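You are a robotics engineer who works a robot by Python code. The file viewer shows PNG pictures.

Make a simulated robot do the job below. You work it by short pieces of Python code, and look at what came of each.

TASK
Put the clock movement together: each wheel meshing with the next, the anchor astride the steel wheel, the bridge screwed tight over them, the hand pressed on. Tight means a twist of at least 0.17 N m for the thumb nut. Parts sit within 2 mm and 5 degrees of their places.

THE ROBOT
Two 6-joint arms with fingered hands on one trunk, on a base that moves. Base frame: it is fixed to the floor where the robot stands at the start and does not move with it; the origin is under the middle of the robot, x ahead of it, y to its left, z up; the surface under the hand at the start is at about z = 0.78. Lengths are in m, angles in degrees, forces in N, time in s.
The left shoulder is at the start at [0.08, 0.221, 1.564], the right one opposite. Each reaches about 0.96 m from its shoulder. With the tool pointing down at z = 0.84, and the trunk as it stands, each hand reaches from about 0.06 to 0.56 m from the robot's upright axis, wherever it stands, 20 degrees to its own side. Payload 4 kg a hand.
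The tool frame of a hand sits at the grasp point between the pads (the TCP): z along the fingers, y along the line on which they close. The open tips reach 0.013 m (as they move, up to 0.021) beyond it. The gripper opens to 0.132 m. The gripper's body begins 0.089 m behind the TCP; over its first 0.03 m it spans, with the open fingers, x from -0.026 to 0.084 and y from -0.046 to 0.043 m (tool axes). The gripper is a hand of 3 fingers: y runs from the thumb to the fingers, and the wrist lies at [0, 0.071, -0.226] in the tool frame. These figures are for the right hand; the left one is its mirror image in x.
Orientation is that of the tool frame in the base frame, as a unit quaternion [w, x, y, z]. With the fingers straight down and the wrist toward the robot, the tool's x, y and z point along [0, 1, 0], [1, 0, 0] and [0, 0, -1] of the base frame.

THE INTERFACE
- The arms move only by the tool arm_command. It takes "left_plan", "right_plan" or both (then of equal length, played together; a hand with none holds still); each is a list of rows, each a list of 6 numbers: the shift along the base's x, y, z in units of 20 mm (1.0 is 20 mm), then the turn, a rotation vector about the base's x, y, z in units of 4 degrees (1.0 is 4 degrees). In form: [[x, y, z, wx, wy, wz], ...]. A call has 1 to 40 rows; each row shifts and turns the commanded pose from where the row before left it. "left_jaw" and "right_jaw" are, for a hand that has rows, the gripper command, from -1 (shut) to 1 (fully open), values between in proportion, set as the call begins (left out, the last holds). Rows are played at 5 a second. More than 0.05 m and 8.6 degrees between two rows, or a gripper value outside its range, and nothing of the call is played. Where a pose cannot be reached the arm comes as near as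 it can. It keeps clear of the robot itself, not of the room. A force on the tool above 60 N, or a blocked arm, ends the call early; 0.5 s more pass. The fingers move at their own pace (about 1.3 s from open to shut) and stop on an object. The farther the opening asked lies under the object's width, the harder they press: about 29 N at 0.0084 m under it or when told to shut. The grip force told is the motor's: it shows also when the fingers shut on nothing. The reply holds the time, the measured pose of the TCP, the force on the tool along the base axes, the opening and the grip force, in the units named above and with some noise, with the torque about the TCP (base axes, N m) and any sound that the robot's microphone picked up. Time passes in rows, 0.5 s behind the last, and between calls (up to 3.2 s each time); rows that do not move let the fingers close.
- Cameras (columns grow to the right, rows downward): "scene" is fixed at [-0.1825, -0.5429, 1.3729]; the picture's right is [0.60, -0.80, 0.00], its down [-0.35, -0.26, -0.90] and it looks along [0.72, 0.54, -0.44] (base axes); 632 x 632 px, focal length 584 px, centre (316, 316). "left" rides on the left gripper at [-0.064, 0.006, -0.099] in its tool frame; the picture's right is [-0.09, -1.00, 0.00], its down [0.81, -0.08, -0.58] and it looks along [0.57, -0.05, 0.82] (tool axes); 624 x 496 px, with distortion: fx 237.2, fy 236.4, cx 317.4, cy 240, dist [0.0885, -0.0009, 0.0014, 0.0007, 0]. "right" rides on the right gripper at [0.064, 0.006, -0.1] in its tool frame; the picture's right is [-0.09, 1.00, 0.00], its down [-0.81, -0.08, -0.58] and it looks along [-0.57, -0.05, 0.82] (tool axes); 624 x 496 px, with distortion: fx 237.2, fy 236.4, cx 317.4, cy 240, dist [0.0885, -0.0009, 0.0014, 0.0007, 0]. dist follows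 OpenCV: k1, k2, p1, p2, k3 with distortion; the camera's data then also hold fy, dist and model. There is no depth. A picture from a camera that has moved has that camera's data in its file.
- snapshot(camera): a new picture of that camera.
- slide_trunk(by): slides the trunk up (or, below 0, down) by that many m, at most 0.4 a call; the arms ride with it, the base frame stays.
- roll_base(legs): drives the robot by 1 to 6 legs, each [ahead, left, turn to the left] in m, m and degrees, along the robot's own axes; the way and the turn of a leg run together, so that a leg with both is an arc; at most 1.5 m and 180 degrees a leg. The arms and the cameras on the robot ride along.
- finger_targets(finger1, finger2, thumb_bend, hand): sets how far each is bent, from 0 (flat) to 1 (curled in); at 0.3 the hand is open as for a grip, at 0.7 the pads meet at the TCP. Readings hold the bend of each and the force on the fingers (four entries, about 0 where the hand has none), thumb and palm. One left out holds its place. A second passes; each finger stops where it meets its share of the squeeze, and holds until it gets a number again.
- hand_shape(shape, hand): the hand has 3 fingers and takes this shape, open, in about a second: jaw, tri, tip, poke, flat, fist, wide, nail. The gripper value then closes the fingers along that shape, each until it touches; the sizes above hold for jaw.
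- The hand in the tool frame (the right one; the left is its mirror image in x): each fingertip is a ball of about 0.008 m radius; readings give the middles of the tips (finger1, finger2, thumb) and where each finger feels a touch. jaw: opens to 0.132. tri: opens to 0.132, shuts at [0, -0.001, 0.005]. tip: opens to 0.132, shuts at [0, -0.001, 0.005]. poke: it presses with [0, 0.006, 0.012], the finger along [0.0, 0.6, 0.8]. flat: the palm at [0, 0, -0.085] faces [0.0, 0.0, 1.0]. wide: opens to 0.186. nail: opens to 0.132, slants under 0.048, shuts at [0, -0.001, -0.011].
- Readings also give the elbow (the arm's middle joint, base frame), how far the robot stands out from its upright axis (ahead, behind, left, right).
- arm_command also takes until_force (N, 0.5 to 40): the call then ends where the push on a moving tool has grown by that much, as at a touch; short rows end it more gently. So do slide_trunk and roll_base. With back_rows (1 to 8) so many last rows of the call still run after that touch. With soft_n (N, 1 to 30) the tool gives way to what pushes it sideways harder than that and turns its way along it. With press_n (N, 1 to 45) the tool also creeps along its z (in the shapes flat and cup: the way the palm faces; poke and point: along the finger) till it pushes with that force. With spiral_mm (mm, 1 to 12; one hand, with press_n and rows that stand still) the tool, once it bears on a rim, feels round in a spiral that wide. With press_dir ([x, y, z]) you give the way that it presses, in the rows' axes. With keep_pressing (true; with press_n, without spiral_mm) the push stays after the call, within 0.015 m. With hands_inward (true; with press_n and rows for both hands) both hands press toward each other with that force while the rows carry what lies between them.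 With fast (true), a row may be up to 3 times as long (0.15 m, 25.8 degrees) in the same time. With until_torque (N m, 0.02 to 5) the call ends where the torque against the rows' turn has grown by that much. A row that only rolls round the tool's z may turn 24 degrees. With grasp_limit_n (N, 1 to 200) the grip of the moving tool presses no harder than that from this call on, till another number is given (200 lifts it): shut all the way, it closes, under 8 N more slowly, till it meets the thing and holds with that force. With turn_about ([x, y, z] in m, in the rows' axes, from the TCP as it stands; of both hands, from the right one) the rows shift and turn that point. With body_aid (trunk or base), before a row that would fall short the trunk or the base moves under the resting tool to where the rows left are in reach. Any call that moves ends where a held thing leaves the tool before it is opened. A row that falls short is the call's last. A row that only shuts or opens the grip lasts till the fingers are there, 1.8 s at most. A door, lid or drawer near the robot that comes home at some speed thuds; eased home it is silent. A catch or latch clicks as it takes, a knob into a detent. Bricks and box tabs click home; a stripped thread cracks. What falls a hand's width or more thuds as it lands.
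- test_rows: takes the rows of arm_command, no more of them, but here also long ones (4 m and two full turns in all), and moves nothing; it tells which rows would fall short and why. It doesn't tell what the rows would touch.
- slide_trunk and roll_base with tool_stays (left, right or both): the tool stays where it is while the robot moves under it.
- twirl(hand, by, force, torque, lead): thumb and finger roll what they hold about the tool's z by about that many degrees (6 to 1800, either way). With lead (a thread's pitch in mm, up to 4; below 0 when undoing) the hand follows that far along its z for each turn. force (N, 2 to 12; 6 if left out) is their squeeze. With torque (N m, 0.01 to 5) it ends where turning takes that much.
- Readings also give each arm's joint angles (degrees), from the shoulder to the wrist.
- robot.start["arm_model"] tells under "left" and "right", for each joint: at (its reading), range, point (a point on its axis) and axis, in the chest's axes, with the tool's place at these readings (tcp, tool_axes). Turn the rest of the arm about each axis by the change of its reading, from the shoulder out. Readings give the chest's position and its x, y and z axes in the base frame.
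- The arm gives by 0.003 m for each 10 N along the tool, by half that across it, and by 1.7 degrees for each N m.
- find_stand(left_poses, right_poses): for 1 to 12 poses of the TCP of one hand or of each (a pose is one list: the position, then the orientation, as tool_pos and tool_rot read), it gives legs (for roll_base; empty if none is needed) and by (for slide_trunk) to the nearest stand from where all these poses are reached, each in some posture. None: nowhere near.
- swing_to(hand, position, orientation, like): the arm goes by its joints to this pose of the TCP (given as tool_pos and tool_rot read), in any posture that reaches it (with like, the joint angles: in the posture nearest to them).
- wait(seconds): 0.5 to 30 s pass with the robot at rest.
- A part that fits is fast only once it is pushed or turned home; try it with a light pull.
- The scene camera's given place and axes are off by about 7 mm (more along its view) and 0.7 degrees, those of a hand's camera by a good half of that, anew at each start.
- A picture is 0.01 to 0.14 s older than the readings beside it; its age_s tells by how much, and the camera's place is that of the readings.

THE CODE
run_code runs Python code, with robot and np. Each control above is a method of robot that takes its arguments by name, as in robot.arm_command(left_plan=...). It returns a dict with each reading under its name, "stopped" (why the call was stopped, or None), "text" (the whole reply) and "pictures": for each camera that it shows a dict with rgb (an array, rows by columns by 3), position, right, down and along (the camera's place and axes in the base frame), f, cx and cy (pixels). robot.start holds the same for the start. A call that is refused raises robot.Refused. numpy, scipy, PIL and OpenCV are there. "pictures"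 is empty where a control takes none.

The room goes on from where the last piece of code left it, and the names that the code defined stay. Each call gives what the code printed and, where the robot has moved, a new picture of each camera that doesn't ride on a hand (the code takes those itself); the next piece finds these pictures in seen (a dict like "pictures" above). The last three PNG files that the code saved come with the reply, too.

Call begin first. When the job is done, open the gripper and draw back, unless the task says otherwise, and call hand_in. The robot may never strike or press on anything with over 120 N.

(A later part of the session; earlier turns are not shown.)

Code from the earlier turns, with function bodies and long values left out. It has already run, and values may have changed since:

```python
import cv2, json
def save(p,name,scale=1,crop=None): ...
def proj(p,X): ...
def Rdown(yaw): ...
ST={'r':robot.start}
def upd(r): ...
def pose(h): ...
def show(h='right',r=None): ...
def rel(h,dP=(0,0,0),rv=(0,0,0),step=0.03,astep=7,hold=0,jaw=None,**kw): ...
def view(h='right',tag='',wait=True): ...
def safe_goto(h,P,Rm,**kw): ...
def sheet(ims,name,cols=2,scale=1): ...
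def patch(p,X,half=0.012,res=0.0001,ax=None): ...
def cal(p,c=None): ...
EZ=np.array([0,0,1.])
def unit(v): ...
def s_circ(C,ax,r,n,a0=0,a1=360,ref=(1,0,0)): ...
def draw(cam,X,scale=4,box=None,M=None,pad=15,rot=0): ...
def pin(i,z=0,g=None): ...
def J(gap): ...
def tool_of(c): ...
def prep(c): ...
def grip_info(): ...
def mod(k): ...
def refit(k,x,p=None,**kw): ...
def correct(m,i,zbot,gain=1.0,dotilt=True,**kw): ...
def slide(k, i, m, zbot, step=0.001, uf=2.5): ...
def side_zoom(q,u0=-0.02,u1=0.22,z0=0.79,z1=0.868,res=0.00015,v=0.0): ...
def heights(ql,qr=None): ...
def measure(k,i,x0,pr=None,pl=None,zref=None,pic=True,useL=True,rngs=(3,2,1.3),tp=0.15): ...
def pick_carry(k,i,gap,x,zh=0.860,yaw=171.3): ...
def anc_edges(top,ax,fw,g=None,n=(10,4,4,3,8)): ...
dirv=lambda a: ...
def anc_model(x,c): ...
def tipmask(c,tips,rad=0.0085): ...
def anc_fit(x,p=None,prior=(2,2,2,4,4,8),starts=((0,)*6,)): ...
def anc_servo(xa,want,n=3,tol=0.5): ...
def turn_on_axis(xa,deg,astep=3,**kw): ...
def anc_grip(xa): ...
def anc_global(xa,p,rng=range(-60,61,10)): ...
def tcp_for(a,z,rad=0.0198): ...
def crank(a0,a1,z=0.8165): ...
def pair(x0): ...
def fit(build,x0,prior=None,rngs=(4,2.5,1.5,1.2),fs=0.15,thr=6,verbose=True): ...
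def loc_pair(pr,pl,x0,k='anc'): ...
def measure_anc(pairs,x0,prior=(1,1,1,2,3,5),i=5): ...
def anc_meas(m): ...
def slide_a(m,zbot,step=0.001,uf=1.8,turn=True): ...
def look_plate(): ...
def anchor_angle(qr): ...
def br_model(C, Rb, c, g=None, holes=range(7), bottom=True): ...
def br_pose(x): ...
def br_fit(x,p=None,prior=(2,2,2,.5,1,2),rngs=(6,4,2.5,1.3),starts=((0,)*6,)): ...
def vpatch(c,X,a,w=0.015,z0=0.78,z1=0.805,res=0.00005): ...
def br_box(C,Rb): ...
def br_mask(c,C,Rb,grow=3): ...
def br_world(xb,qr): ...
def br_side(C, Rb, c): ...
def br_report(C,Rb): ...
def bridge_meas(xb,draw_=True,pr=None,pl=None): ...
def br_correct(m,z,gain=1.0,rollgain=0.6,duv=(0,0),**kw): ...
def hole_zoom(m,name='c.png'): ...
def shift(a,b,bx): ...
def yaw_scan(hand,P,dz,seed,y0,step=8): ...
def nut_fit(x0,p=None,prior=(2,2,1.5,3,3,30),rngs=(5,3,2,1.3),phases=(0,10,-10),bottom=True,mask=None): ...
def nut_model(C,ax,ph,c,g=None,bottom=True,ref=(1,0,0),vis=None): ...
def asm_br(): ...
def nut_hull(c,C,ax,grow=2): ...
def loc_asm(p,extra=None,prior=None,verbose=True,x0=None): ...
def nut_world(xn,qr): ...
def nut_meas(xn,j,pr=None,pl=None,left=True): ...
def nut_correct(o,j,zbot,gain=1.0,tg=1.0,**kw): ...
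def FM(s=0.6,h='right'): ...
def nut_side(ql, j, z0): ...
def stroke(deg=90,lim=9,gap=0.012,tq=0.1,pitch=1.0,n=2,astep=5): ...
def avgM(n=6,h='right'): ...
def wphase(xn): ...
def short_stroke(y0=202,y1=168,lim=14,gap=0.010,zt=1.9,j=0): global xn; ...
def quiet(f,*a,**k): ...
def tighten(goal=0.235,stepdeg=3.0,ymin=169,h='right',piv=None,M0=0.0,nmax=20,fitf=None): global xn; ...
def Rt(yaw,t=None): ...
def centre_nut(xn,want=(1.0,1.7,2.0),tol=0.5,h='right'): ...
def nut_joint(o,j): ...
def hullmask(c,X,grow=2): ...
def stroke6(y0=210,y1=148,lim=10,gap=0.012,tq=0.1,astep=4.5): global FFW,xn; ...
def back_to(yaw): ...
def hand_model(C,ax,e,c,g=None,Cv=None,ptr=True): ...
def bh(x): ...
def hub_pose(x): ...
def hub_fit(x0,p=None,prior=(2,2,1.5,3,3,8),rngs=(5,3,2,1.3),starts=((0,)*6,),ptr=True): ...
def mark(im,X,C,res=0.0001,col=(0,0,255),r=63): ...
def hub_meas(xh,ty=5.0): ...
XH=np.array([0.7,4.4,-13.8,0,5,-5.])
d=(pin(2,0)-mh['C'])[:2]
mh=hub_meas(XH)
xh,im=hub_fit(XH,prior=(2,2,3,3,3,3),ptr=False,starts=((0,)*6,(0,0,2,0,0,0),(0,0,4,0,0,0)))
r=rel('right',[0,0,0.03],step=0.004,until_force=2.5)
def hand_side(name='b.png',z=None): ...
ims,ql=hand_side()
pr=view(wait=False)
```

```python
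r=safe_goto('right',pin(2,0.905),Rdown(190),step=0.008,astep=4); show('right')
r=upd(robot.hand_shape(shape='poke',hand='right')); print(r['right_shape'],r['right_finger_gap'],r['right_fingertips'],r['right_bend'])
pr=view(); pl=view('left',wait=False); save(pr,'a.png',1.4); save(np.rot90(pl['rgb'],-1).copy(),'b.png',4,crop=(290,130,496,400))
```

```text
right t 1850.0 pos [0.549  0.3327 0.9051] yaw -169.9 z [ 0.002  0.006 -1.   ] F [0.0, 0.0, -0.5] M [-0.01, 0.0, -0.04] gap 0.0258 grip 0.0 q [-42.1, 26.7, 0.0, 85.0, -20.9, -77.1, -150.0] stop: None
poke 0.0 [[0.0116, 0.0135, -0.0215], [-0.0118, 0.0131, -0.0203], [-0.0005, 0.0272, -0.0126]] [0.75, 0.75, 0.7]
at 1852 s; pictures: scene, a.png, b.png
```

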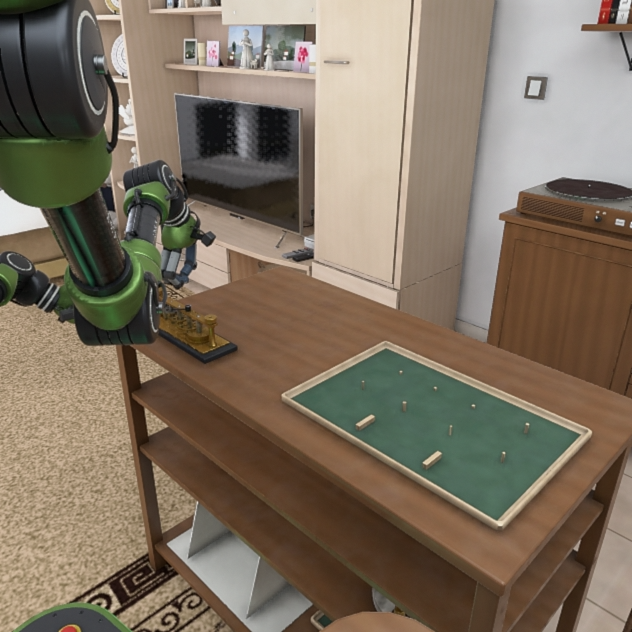

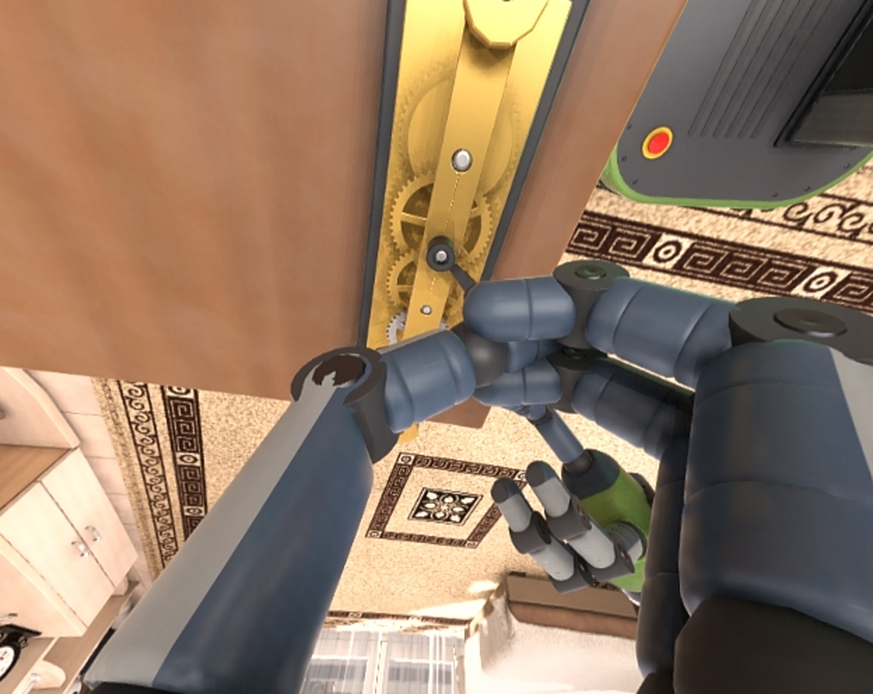

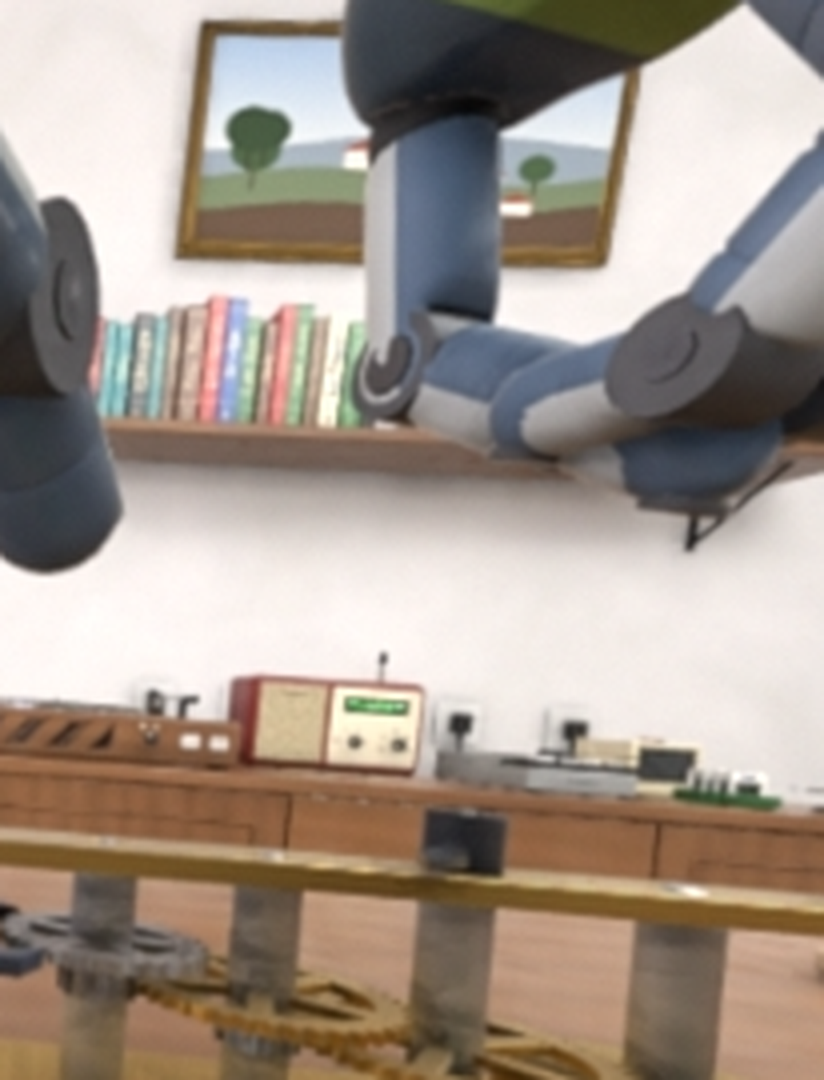

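```python
r=upd(robot.wait(seconds=1.5)); print(r['right_shape'],r['right_finger_gap'],r['right_fingertips'],r['right_bend'],r['right_finger forces'],r['right_grasp_force'])
pl=view('left',wait=False); im1=np.rot90(pl['rgb'],-1).copy()[130:400,270:496]
if abs(r['right_fingertips'][2][2]-0.005)>0.004:
    r=upd(robot.hand_shape(shape='jaw',hand='right')); r=upd(robot.wait(seconds=0.5)); print(r['right_shape'],r['right_finger_gap'],r['right_fingertips'],r['right_bend'],r['right_finger forces'])
    r=upd(robot.hand_shape(shape='poke',hand='right')); r=upd(robot.wait(seconds=1.0)); print(r['right_shape'],r['right_finger_gap'],r['right_fingertips'],r['right_bend'],r['right_finger forces'])
pl=view('left',wait=False); im2=np.rot90(pl['rgb'],-1).copy()[130:400,270:496]
sheet([im1,im2],'b.png',2,3)
```

```text
poke 0.0 [[0.0119, 0.0141, -0.0227], [-0.0119, 0.0134, -0.0224], [0.0, 0.028, -0.0142]] [0.75, 0.75, 0.76] [0.1, 0.1, 0.0, 0.1, 0.1, 0.1] 0.0
jaw 0.132 [[0.012, 0.0742, 0.0051], [-0.0123, 0.0754, 0.0054], [0.0007, -0.0756, 0.0035]] [0.3, 0.29, 0.26] [0.0, 0.1, 0.0, 0.0, 0.0, 0.1]
poke 0.0 [[0.0127, 0.0135, -0.023], [-0.0126, 0.0138, -0.0219], [-0.0003, 0.0258, -0.0137]] [0.75, 0.74, 0.76] [0.0, 0.0, 0.0, 0.0, 0.0, 0.1]
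at 1858 s; pictures: scene, b.png
```

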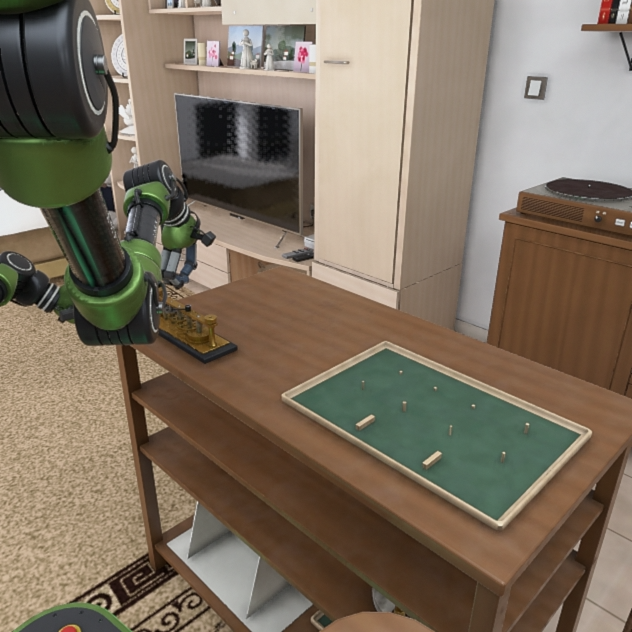

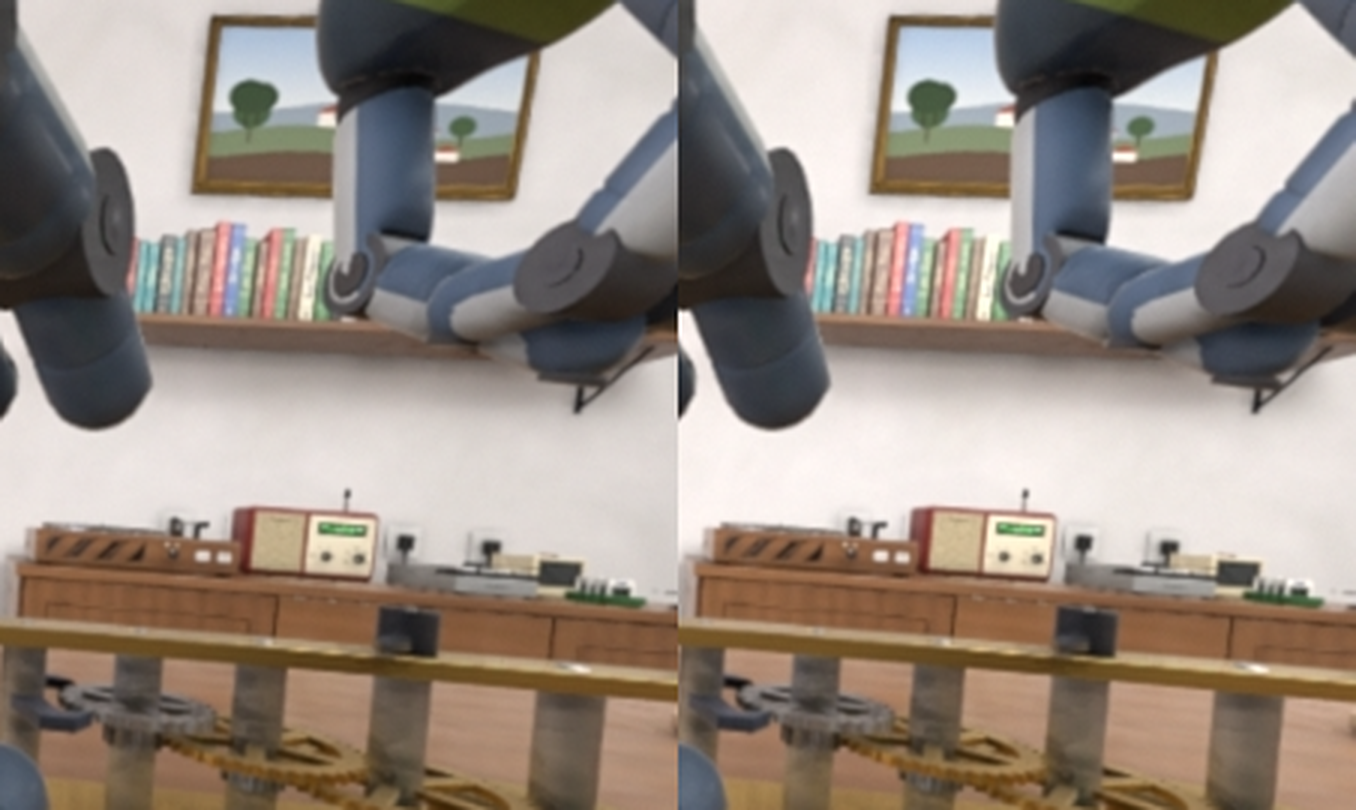

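```python
r=upd(robot.hand_shape(shape='jaw',hand='right')); r=upd(robot.wait(seconds=0.5)); TH=np.array(r['right_fingertips'][2]); print(TH)
Rh=Rdown(190); Pw=pin(2,0.8595+0.008+0.014)-Rh@TH
r=safe_goto('right',Pw+[0,0,0.01],Rh,step=0.01,astep=4); r=safe_goto('right',Pw,Rh,step=0.004,hold=1,until_force=3); show('right')
pr=view(); pl=view('left',wait=False); save(pr,'a.png',1.4); save(np.rot90(pl['rgb'],-1).copy(),'b.png',6,crop=(340,240,470,380))
```

```text
[ 0.0003 -0.0749  0.0056]
right t 1862.3 pos [0.4758 0.3199 0.8855] yaw -170.0 z [-0.004  0.001 -1.   ] F [-0.7, 0.5, 0.3] M [0.0, -0.02, -0.02] gap 0.1319 grip 0.0 q [-46.8, 17.0, 0.0, 96.5, -23.2, -80.8, -146.6] stop: None
at 1863 s; pictures: scene, a.png, b.png
```

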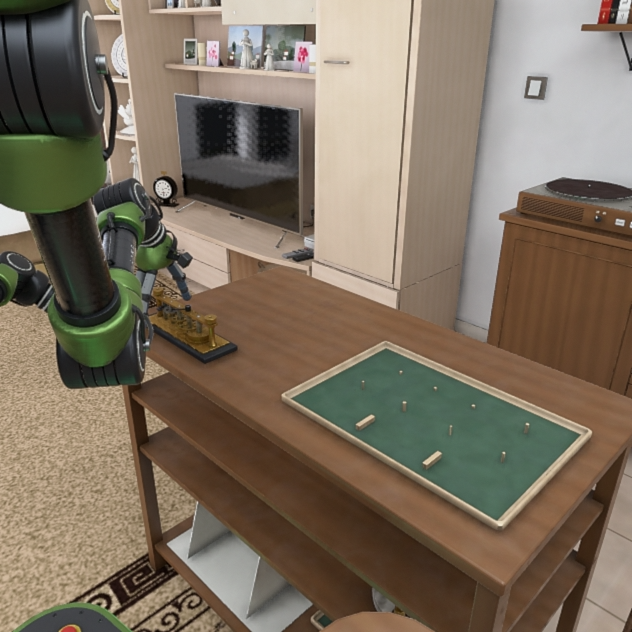

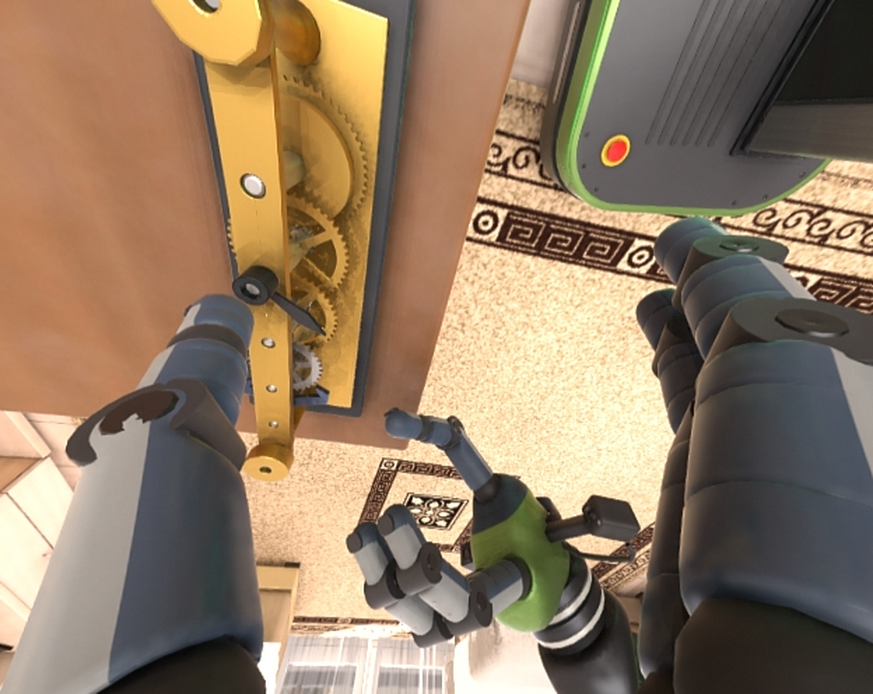

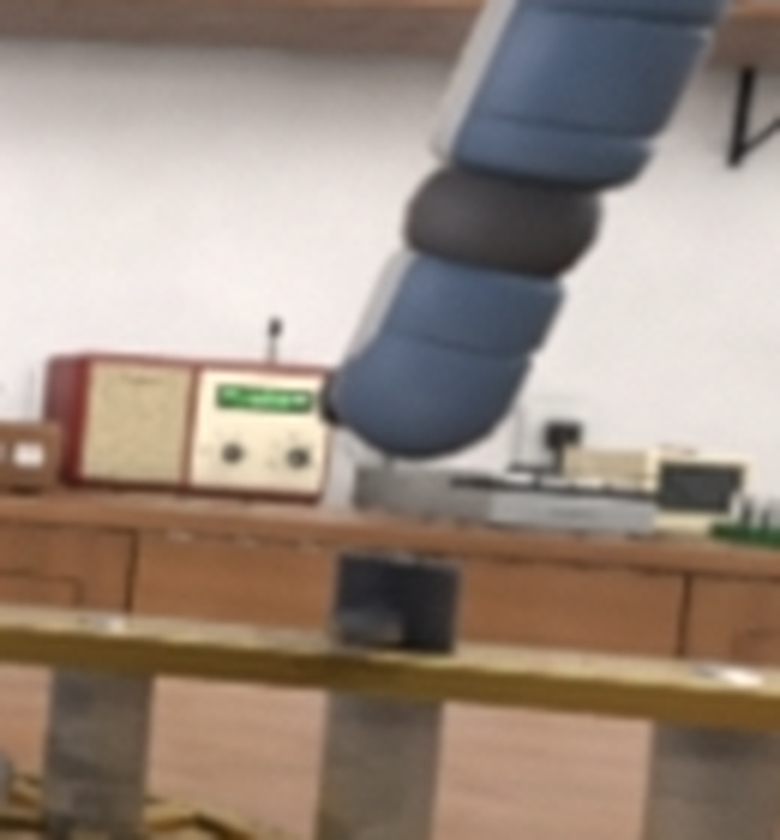

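```python
print(pose('right')); print(pose('left'))
r=robot.wait(seconds=1.0)
print(r['text'])
```

```text
(array([0.4756, 0.32  , 0.8854]), array([[ 0.1733, -0.9849, -0.0046],
       [-0.9849, -0.1733,  0.0039],
       [-0.0046,  0.0039, -1.    ]]))
(array([0.4927, 0.4477, 0.8643]), array([[ 0.6694,  0.001 ,  0.7429],
       [ 0.7429, -0.0057, -0.6693],
       [ 0.0036,  1.    , -0.0046]]))
time: 1863.8
left_tool_pos: [0.4927, 0.4477, 0.8643]
left_tool_rot: [0.645, 0.647, 0.287, 0.287]
left_wrist_force: [-0.1, 0.5, -0.3]
left_mean force: [0.35, -0.06, 0.18]
left_moment: [0.01, 0.02, 0.0]
left_finger_gap: 0.0505
left_grasp_force: 0.1
left_shape: jaw
left_bend: [0.55, 0.55, 0.55]
left_finger forces: [0.0, 0.0, 0.0, 0.0, 0.0, 0.0]
left_fingertips: [[-0.0117, 0.033, 0.0052], [0.0119, 0.0329, 0.0054], [0.0002, -0.0337, 0.0043]]
left_joint angles: [38.5, -10.2, 0.0, 97.8, 50.3, -81.6, -85.5]
left_elbow: [0.0561, 0.4007, 0.9789]
right_tool_pos: [0.4757, 0.32, 0.8854]
right_tool_rot: [0.0, 0.766, -0.643, -0.003]
right_wrist_force: [0.4, 0.6, -0.2]
right_mean force: [0.03, 0.18, 0.07]
right_moment: [-0.01, 0.0, -0.02]
right_finger_gap: 0.1319
right_grasp_force: 0.0
right_shape: jaw
right_bend: [0.3, 0.3, 0.24]
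right_finger forces: [0.0, 0.0, 0.0, 0.0, 0.1, 0.0]
right_fingertips: [[0.0116, 0.074, 0.0047], [-0.0118, 0.0735, 0.0056], [0.0003, -0.0749, 0.0056]]
right_joint angles: [-46.8, 16.9, 0.0, 96.5, -23.2, -80.8, -146.6]
right_elbow: [0.1805, 0.0817, 1.0086]
trunk travel left (down, up): [-0.608, 0.232]
robot x, y, heading: [0.0047, 0.1965, -0.1]
stands out: [0.562, 0.29, 0.468, 0.343]
chest position: [0.0018, 0.1783, 1.3574]
chest axes: [[1.0, -0.0003, -0.0016], [0.0003, 0.9999, 0.0146], [0.0016, -0.0146, 0.9999]]
at 1864 s; pictures: scene
```

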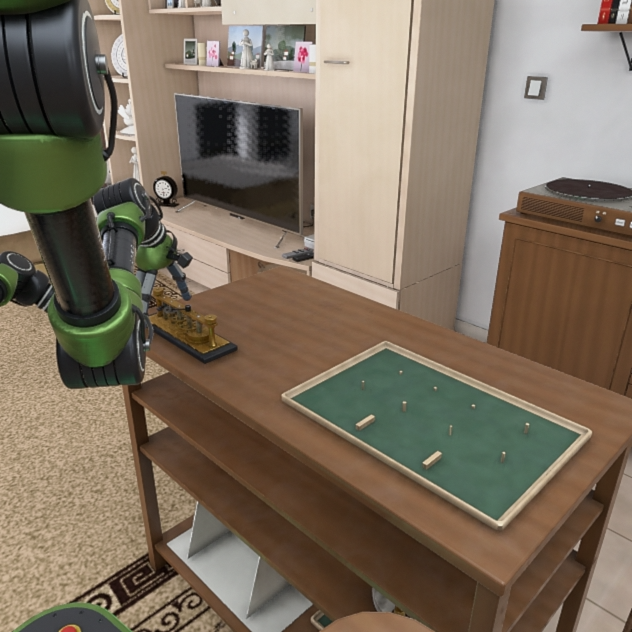

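```python
im,ql=hand_side()
pr=view('right')
P,Rm=pose('right'); T=P+Rm@np.array(ST['r']['right_fingertips'][2]); print('thumb centre',T,'pin2',pin(2,0.8595))
save(im,'a.png')
save(np.rot90(ql['rgb'],-1).copy(),'b.png',scale=1.6)
save(pr,'c.png',scale=1.6)
```

```text
thumb centre [0.5494 0.3327 0.8795] pin2 [0.5496 0.3318 0.8595]
at 1865 s; pictures: scene, a.png, b.png, c.png
```

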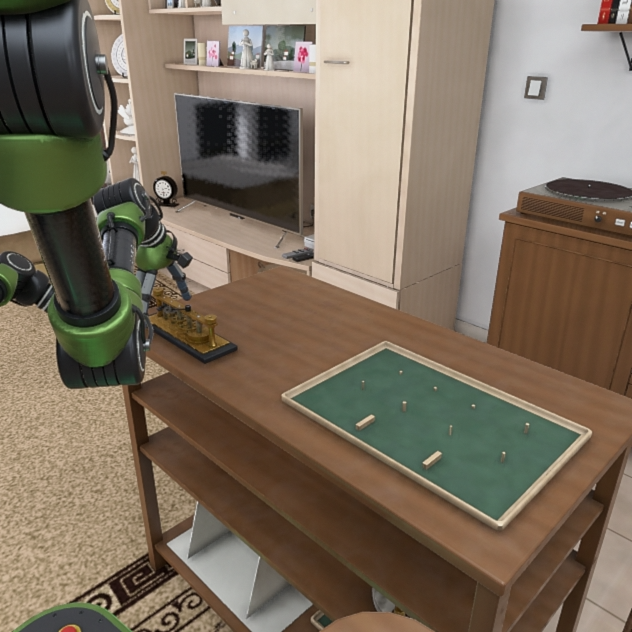

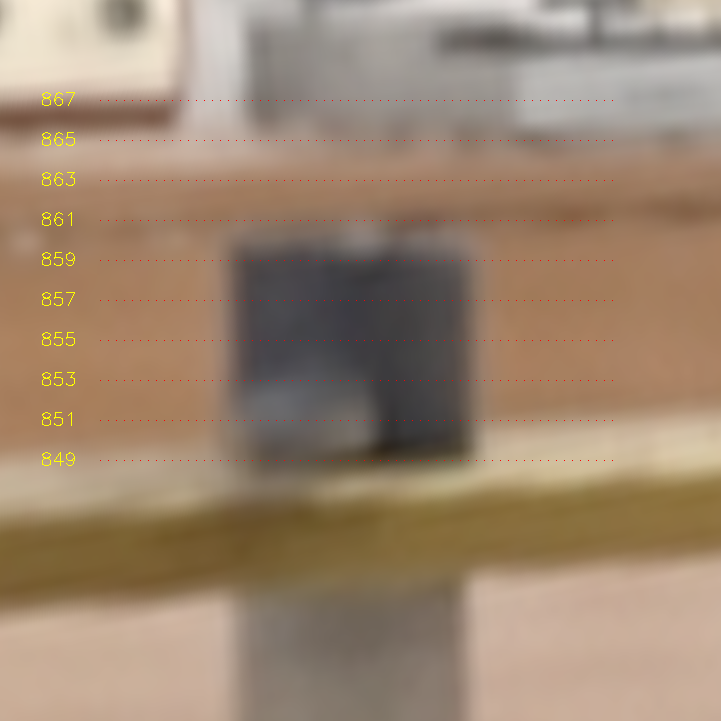

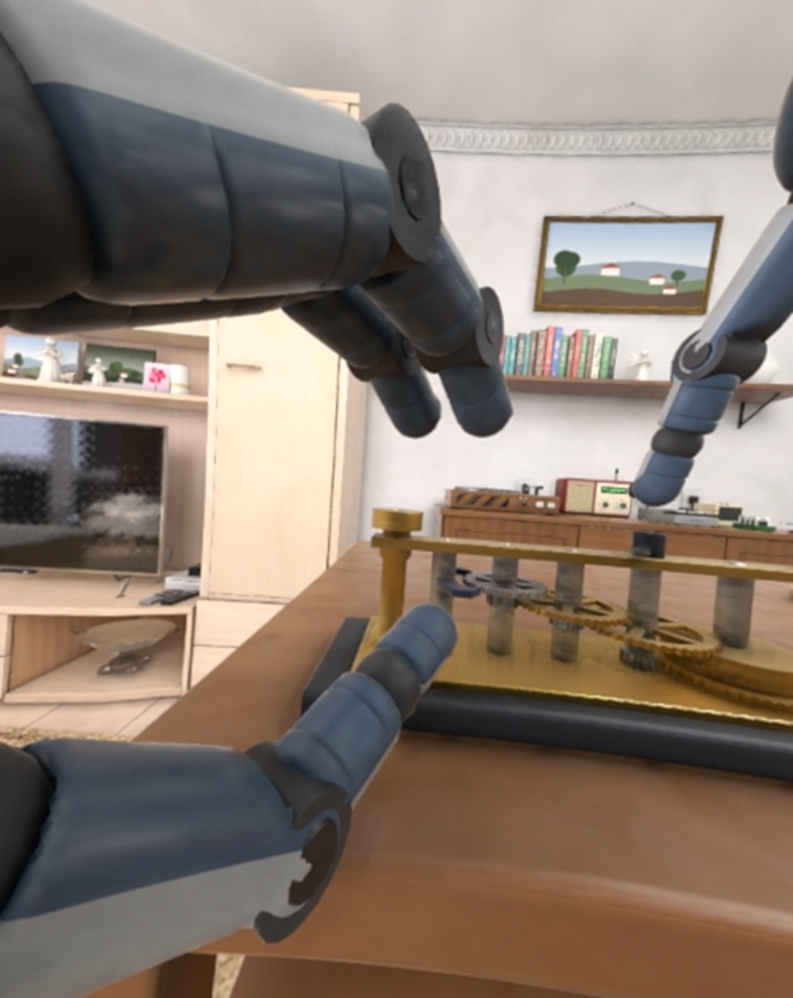

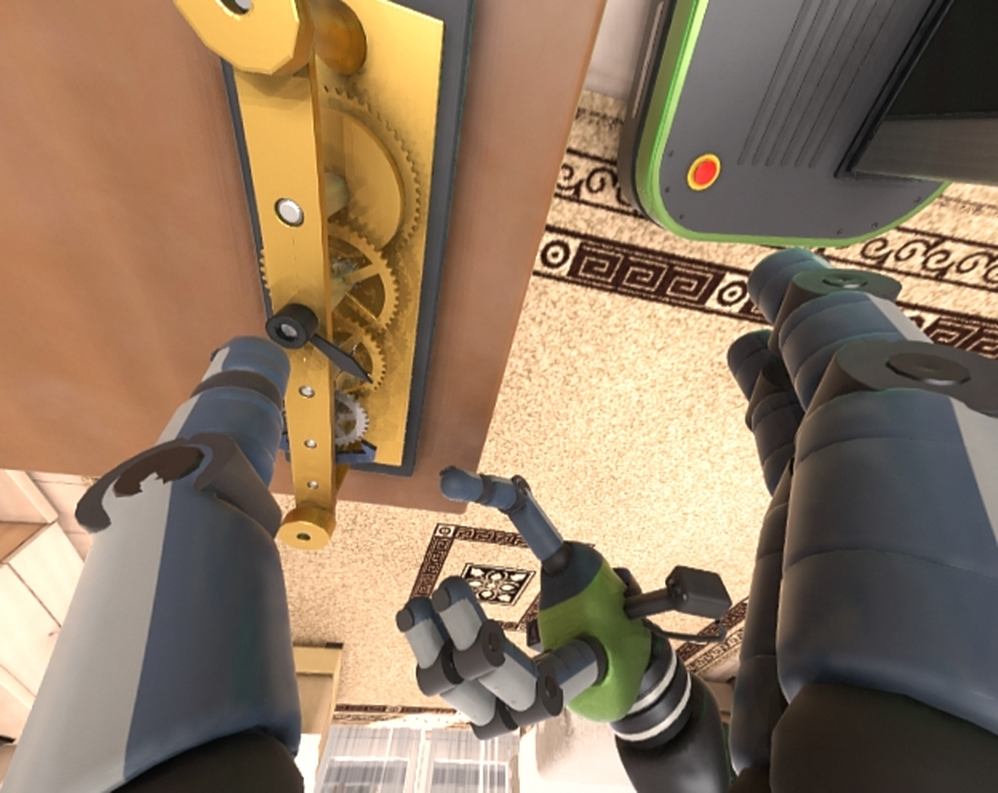

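```python
def thumb_meas():
    pr=view('right'); c=prep(cal(pr))
    ex=hullmask(c,np.r_[s_circ(pin(2,0.860),EZ,0.007,16)[0],s_circ(pin(2,0.849),EZ,0.007,16)[0],[pin(2,0.853)+0.037*dirv(137)]])
    qr=loc_asm(pr,ex,verbose=False); P,Rm=tool_of(qr); T=P+Rm@np.array(ST['r']['right_fingertips'][2])
    print('right d',qr['d'].round(2),'thumb - pin (mm)',((T-pin(2,0.8595))*1e3).round(2))
    im,ql=hand_side()
    X=np.r_[s_circ(T,unit(T-ql['position']),0.008,24)[0],s_circ(pin(2,0.8595),EZ,0.0062,16)[0]]
    uv=proj(ql,pin(2,0.865)); q=dict(ql,rgb=(255*(ql['rgb']/255.)**0.7).astype(np.uint8))
    iml=draw(q,X,9,tuple((uv[[0,1,0,1]]+[-40,-40,40,40]).astype(int)),rot=-1)
    X=np.r_[s_circ(T,unit(T-qr['position']),0.008,24)[0],s_circ(pin(2,0.8595),EZ,0.0062,16)[0]]
    uv=proj(qr,pin(2,0.865)); q=dict(qr,rgb=(255*(qr['rgb']/255.)**0.7).astype(np.uint8))
    imr=draw(q,X,7,tuple((uv[[0,1,0,1]]+[-50,-50,50,50]).astype(int)))
    sheet([iml,imr],'a.png'); save(im,'b.png')
    return T,qr,ql
T,qr,ql=thumb_meas()
```

```text
right d [ 0.69 -0.64 -0.08  0.06 -0.23  0.24] thumb - pin (mm) [-0.89  0.81 21.3 ]
at 1866 s; pictures: scene, a.png, b.png
```

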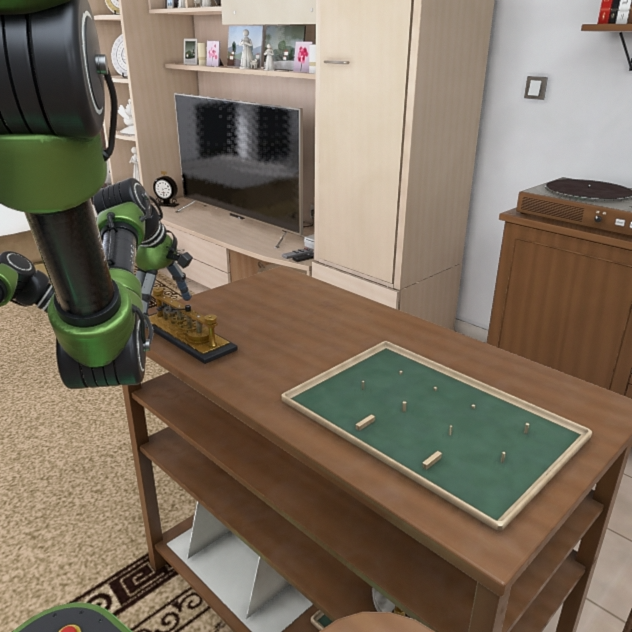

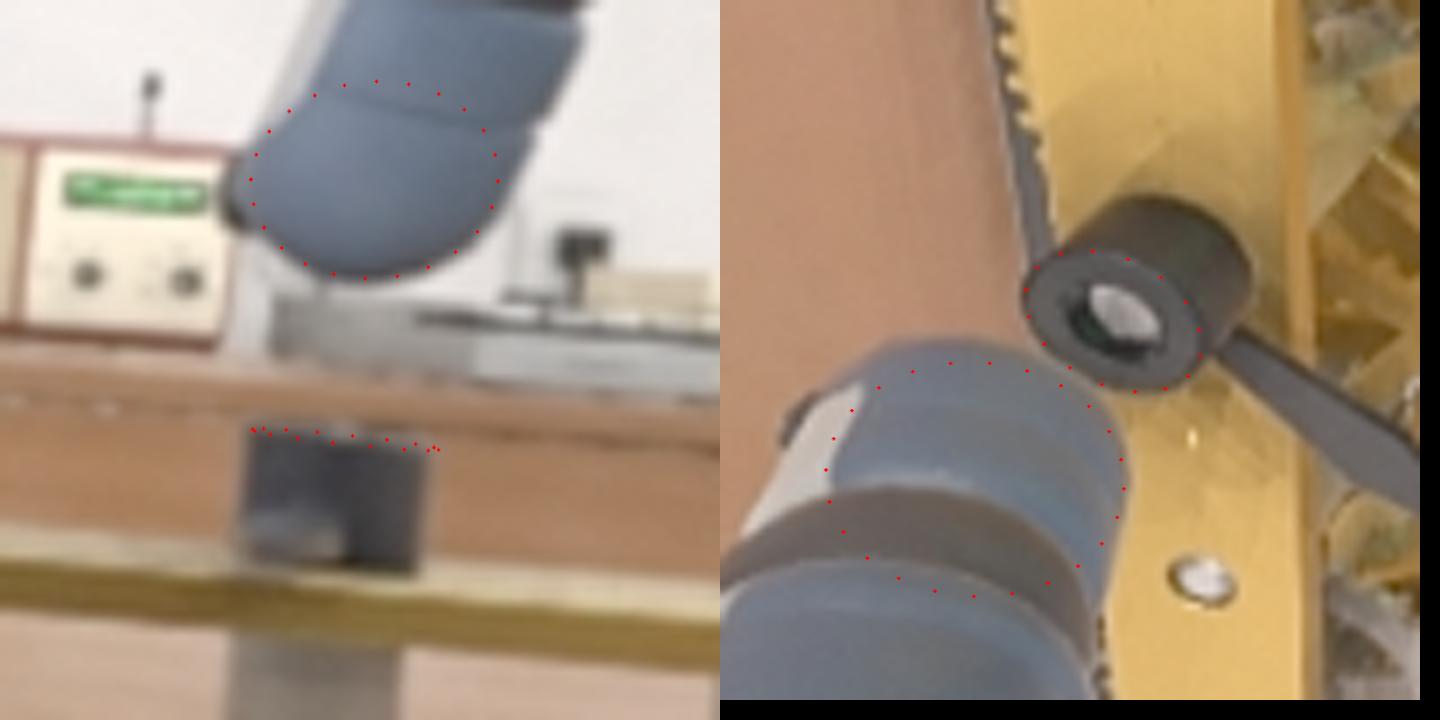

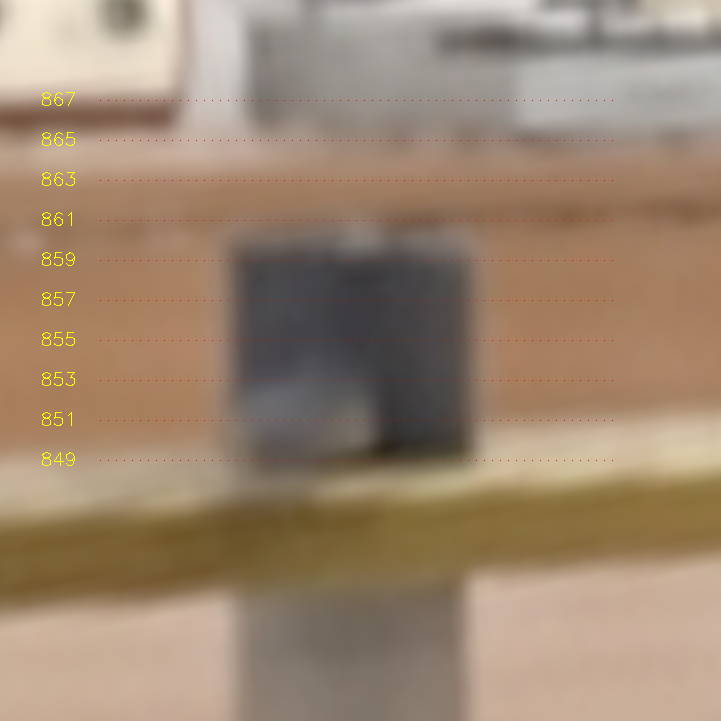

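```python
r=rel('right',[0.0009,-0.0008,-0.010],step=0.004,hold=2,jaw=1.0,grasp_limit_n=200,until_force=3)
print(r['stopped']); grip_info()
T,qr,ql=thumb_meas()
```

```text
None
  gap 0.1319 grip 0.0 forces [0.1, 0.1, 0.1, 0.0, 0.0, 0.0] touch None tips [[0.0116, 0.074, 0.0047], [-0.0118, 0.0735, 0.0056], [0.0003, -0.0749, 0.0056]] F [0.15, -0.23, -0.11] None
right d [-0.58  0.93  0.56  0.05 -0.19  0.28] thumb - pin (mm) [-0.18  0.16 11.54]
at 1868 s; pictures: scene, a.png, b.png
```

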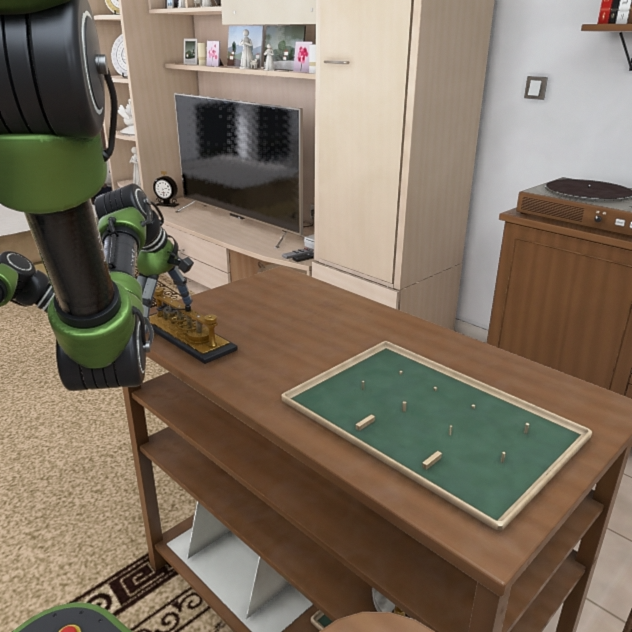

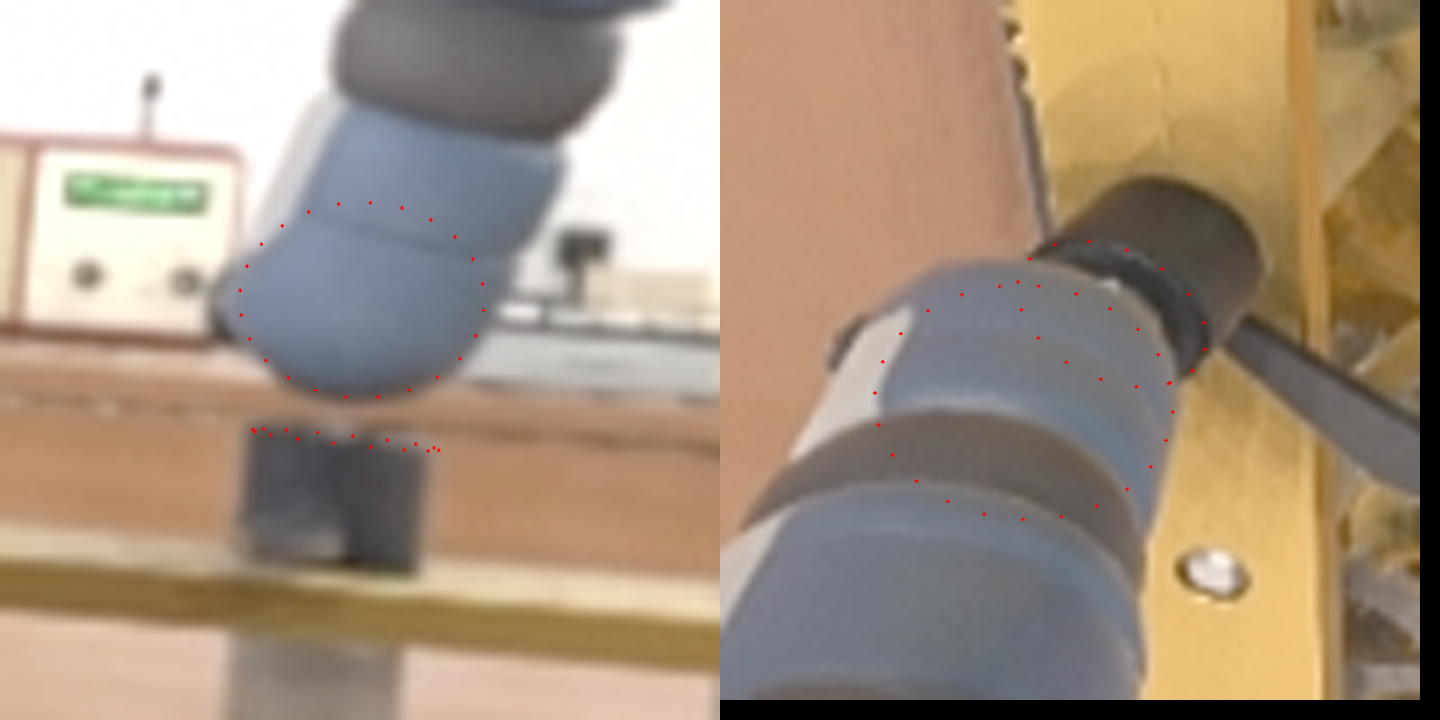

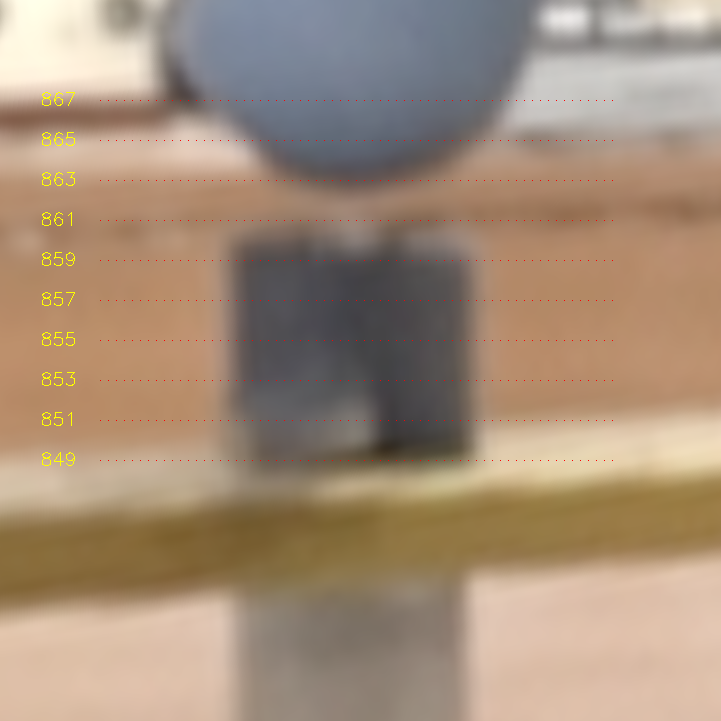

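```python
def extra(r):
    keys=set(k for k in r if k not in('text','pictures'))
    return [l for l in r['text'].split('\n') if not any(l.startswith(p) for p in('time','left_','right_','trunk','robot x','stands','chest'))]
def pstep(dz,dxy=(0,0),**kw):
    r=rel('right',[dxy[0],dxy[1],-dz],step=0.0005,hold=3,**kw); P,Rm=pose('right'); t=np.array(r['right_fingertips'][2]); T=P+Rm@t
    F=np.array(r['right_mean force'])
    print('TCPz %.4f'%P[2],'T',(T*1e3).round(1),'tip',(t*1e3).round(1),'F',F.round(1),'M',r['right_moment'],'ff',r['right_finger forces'][4],r['stopped'],extra(r))
    return F,r
pstep(0.002)
for k in range(10):
    F,r=pstep(0.001)
    if F[2]>9 or np.hypot(*F[:2])>3.5: break
im,ql=hand_side(); save(im,'b.png')
```

```text
TCPz 0.8757 T [550.8 331.6 869.8] tip [  0.3 -74.9   5.6] F [-0.2  0.2  0.2] M [0.03, 0.0, -0.01] ff 0.0 None ["right joints allow a turn about the tool's z of: [70.0, -20.0]"]
TCPz 0.8742 T [550.6 331.4 868.3] tip [  0.3 -74.9   5.6] F [-0.3 -0.1  0.3] M [0.0, 0.01, 0.0] ff 0.0 None ["right joints allow a turn about the tool's z of: [70.0, -20.0]"]
TCPz 0.8729 T [550.5 330.9 868.6] tip [  0.3 -75.5   4. ] F [-0.1 -0.1  0.4] M [0.01, 0.01, 0.0] ff 0.0 None ["right joints allow a turn about the tool's z of: [70.0, -20.0]"]
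TCPz 0.8717 T [550.  332.4 868.2] tip [ -0.4 -74.2   3.4] F [-0.3  0.2  0.9] M [-0.02, -0.03, -0.01] ff 0.8 None ["right joints allow a turn about the tool's z of: [70.0, -20.0]"]
TCPz 0.8727 T [550.3 333.3 868.1] tip [ -1.  -74.9   4.9] F [-0.7  0.5  2.9] M [0.04, -0.22, 0.06] ff 3.9 None ["right joints allow a turn about the tool's z of: [70.0, -20.0]", 'heard: snap']
TCPz 0.8718 T [550.1 331.3 868.4] tip [  0.1 -75.    3.7] F [-0.7  0.9  3.6] M [0.06, -0.27, 0.06] ff 3.8 None ["right joints allow a turn about the tool's z of: [70.0, -20.0]"]
TCPz 0.8704 T [549.3 332.3 867.4] tip [  0.1 -75.    3.7] F [-1.   0.6  4.5] M [0.08, -0.34, 0.02] ff 5.4 None ["right joints allow a turn about the tool's z of: [70.0, -20.0]"]
TCPz 0.8703 T [549.3 332.5 867.3] tip [  0.1 -75.    3.7] F [-1.   0.7  5.8] M [0.07, -0.43, 0.05] ff 6.2 None ["right joints allow a turn about the tool's z of: [70.0, -20.0]"]
TCPz 0.8703 T [548.9 332.2 866.1] tip [  0.7 -74.4   5.4] F [-2.2  0.1  8.3] M [0.12, -0.66, 0.01] ff 9.7 None ["right joints allow a turn about the tool's z of: [70.0, -20.0]"]
TCPz 0.8696 T [551.7 332.2 867. ] tip [ -0.1 -75.7   3.9] F [-2.3  0.2  8.5] M [0.1, -0.64, 0.04] ff 9.4 None ["right joints allow a turn about the tool's z of: [70.0, -20.0]"]
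TCPz 0.8696 T [550.7 332.4 866.3] tip [ -0.2 -74.8   4.9] F [-3.  -0.4 10.6] M [0.15, -0.76, 0.02] ff 11.9 None ["right joints allow a turn about the tool's z of: [70.0, -20.0]"]
at 1882 s; pictures: scene, b.png
```

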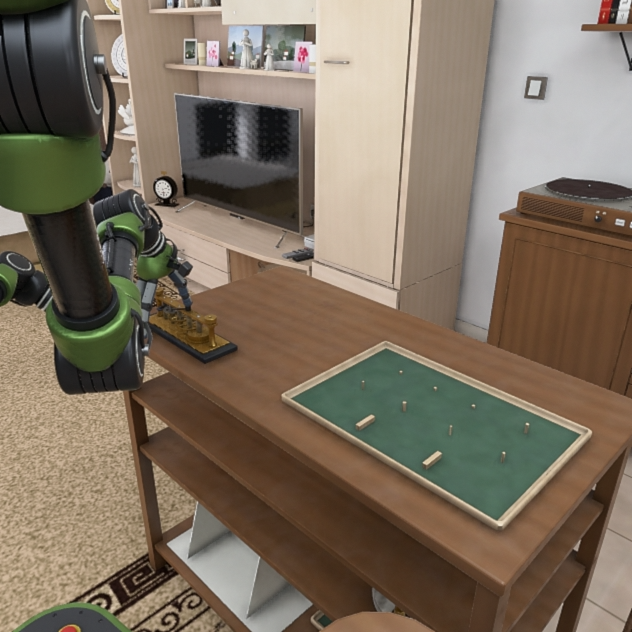

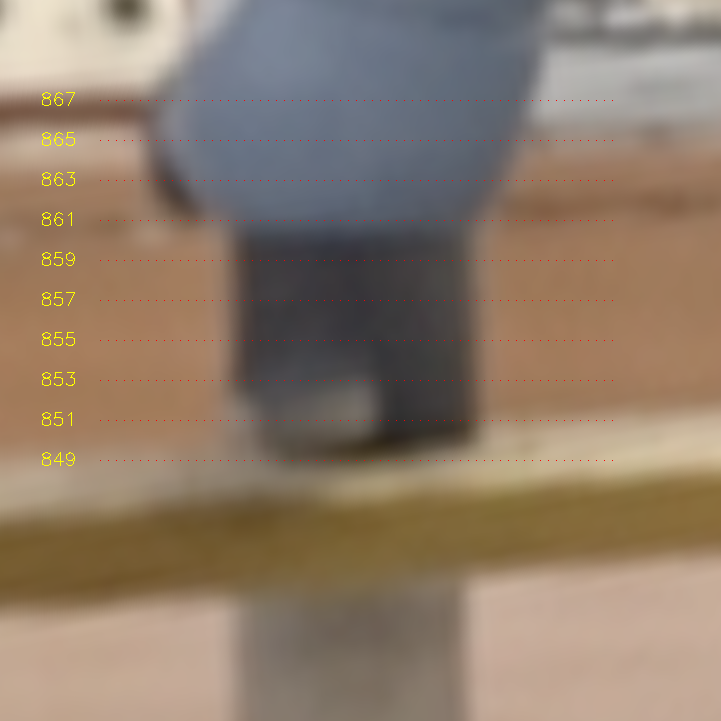

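```python
r=rel('right',[0,0,0.012],step=0.002,hold=2); print(r['stopped'],r['right_mean force'],extra(r))
r=rel('right',[0,0,0.012],step=0.004,hold=2); print(r['stopped'],r['right_mean force'],extra(r))
T,qr,ql=thumb_meas()
save(qr,'c.png',scale=1.6)
```

```text
None [-0.48, 0.24, 0.13] ["right joints allow a turn about the tool's z of: [70.0, -20.0]"]
None [0.08, -0.04, 0.12] ["right joints allow a turn about the tool's z of: [60.0, -20.0]"]
right d [ 0.48 -0.35 -0.93 -0.   -0.19  0.33] thumb - pin (mm) [ 0.58  0.05 24.43]
at 1886 s; pictures: scene, a.png, b.png, c.png
```

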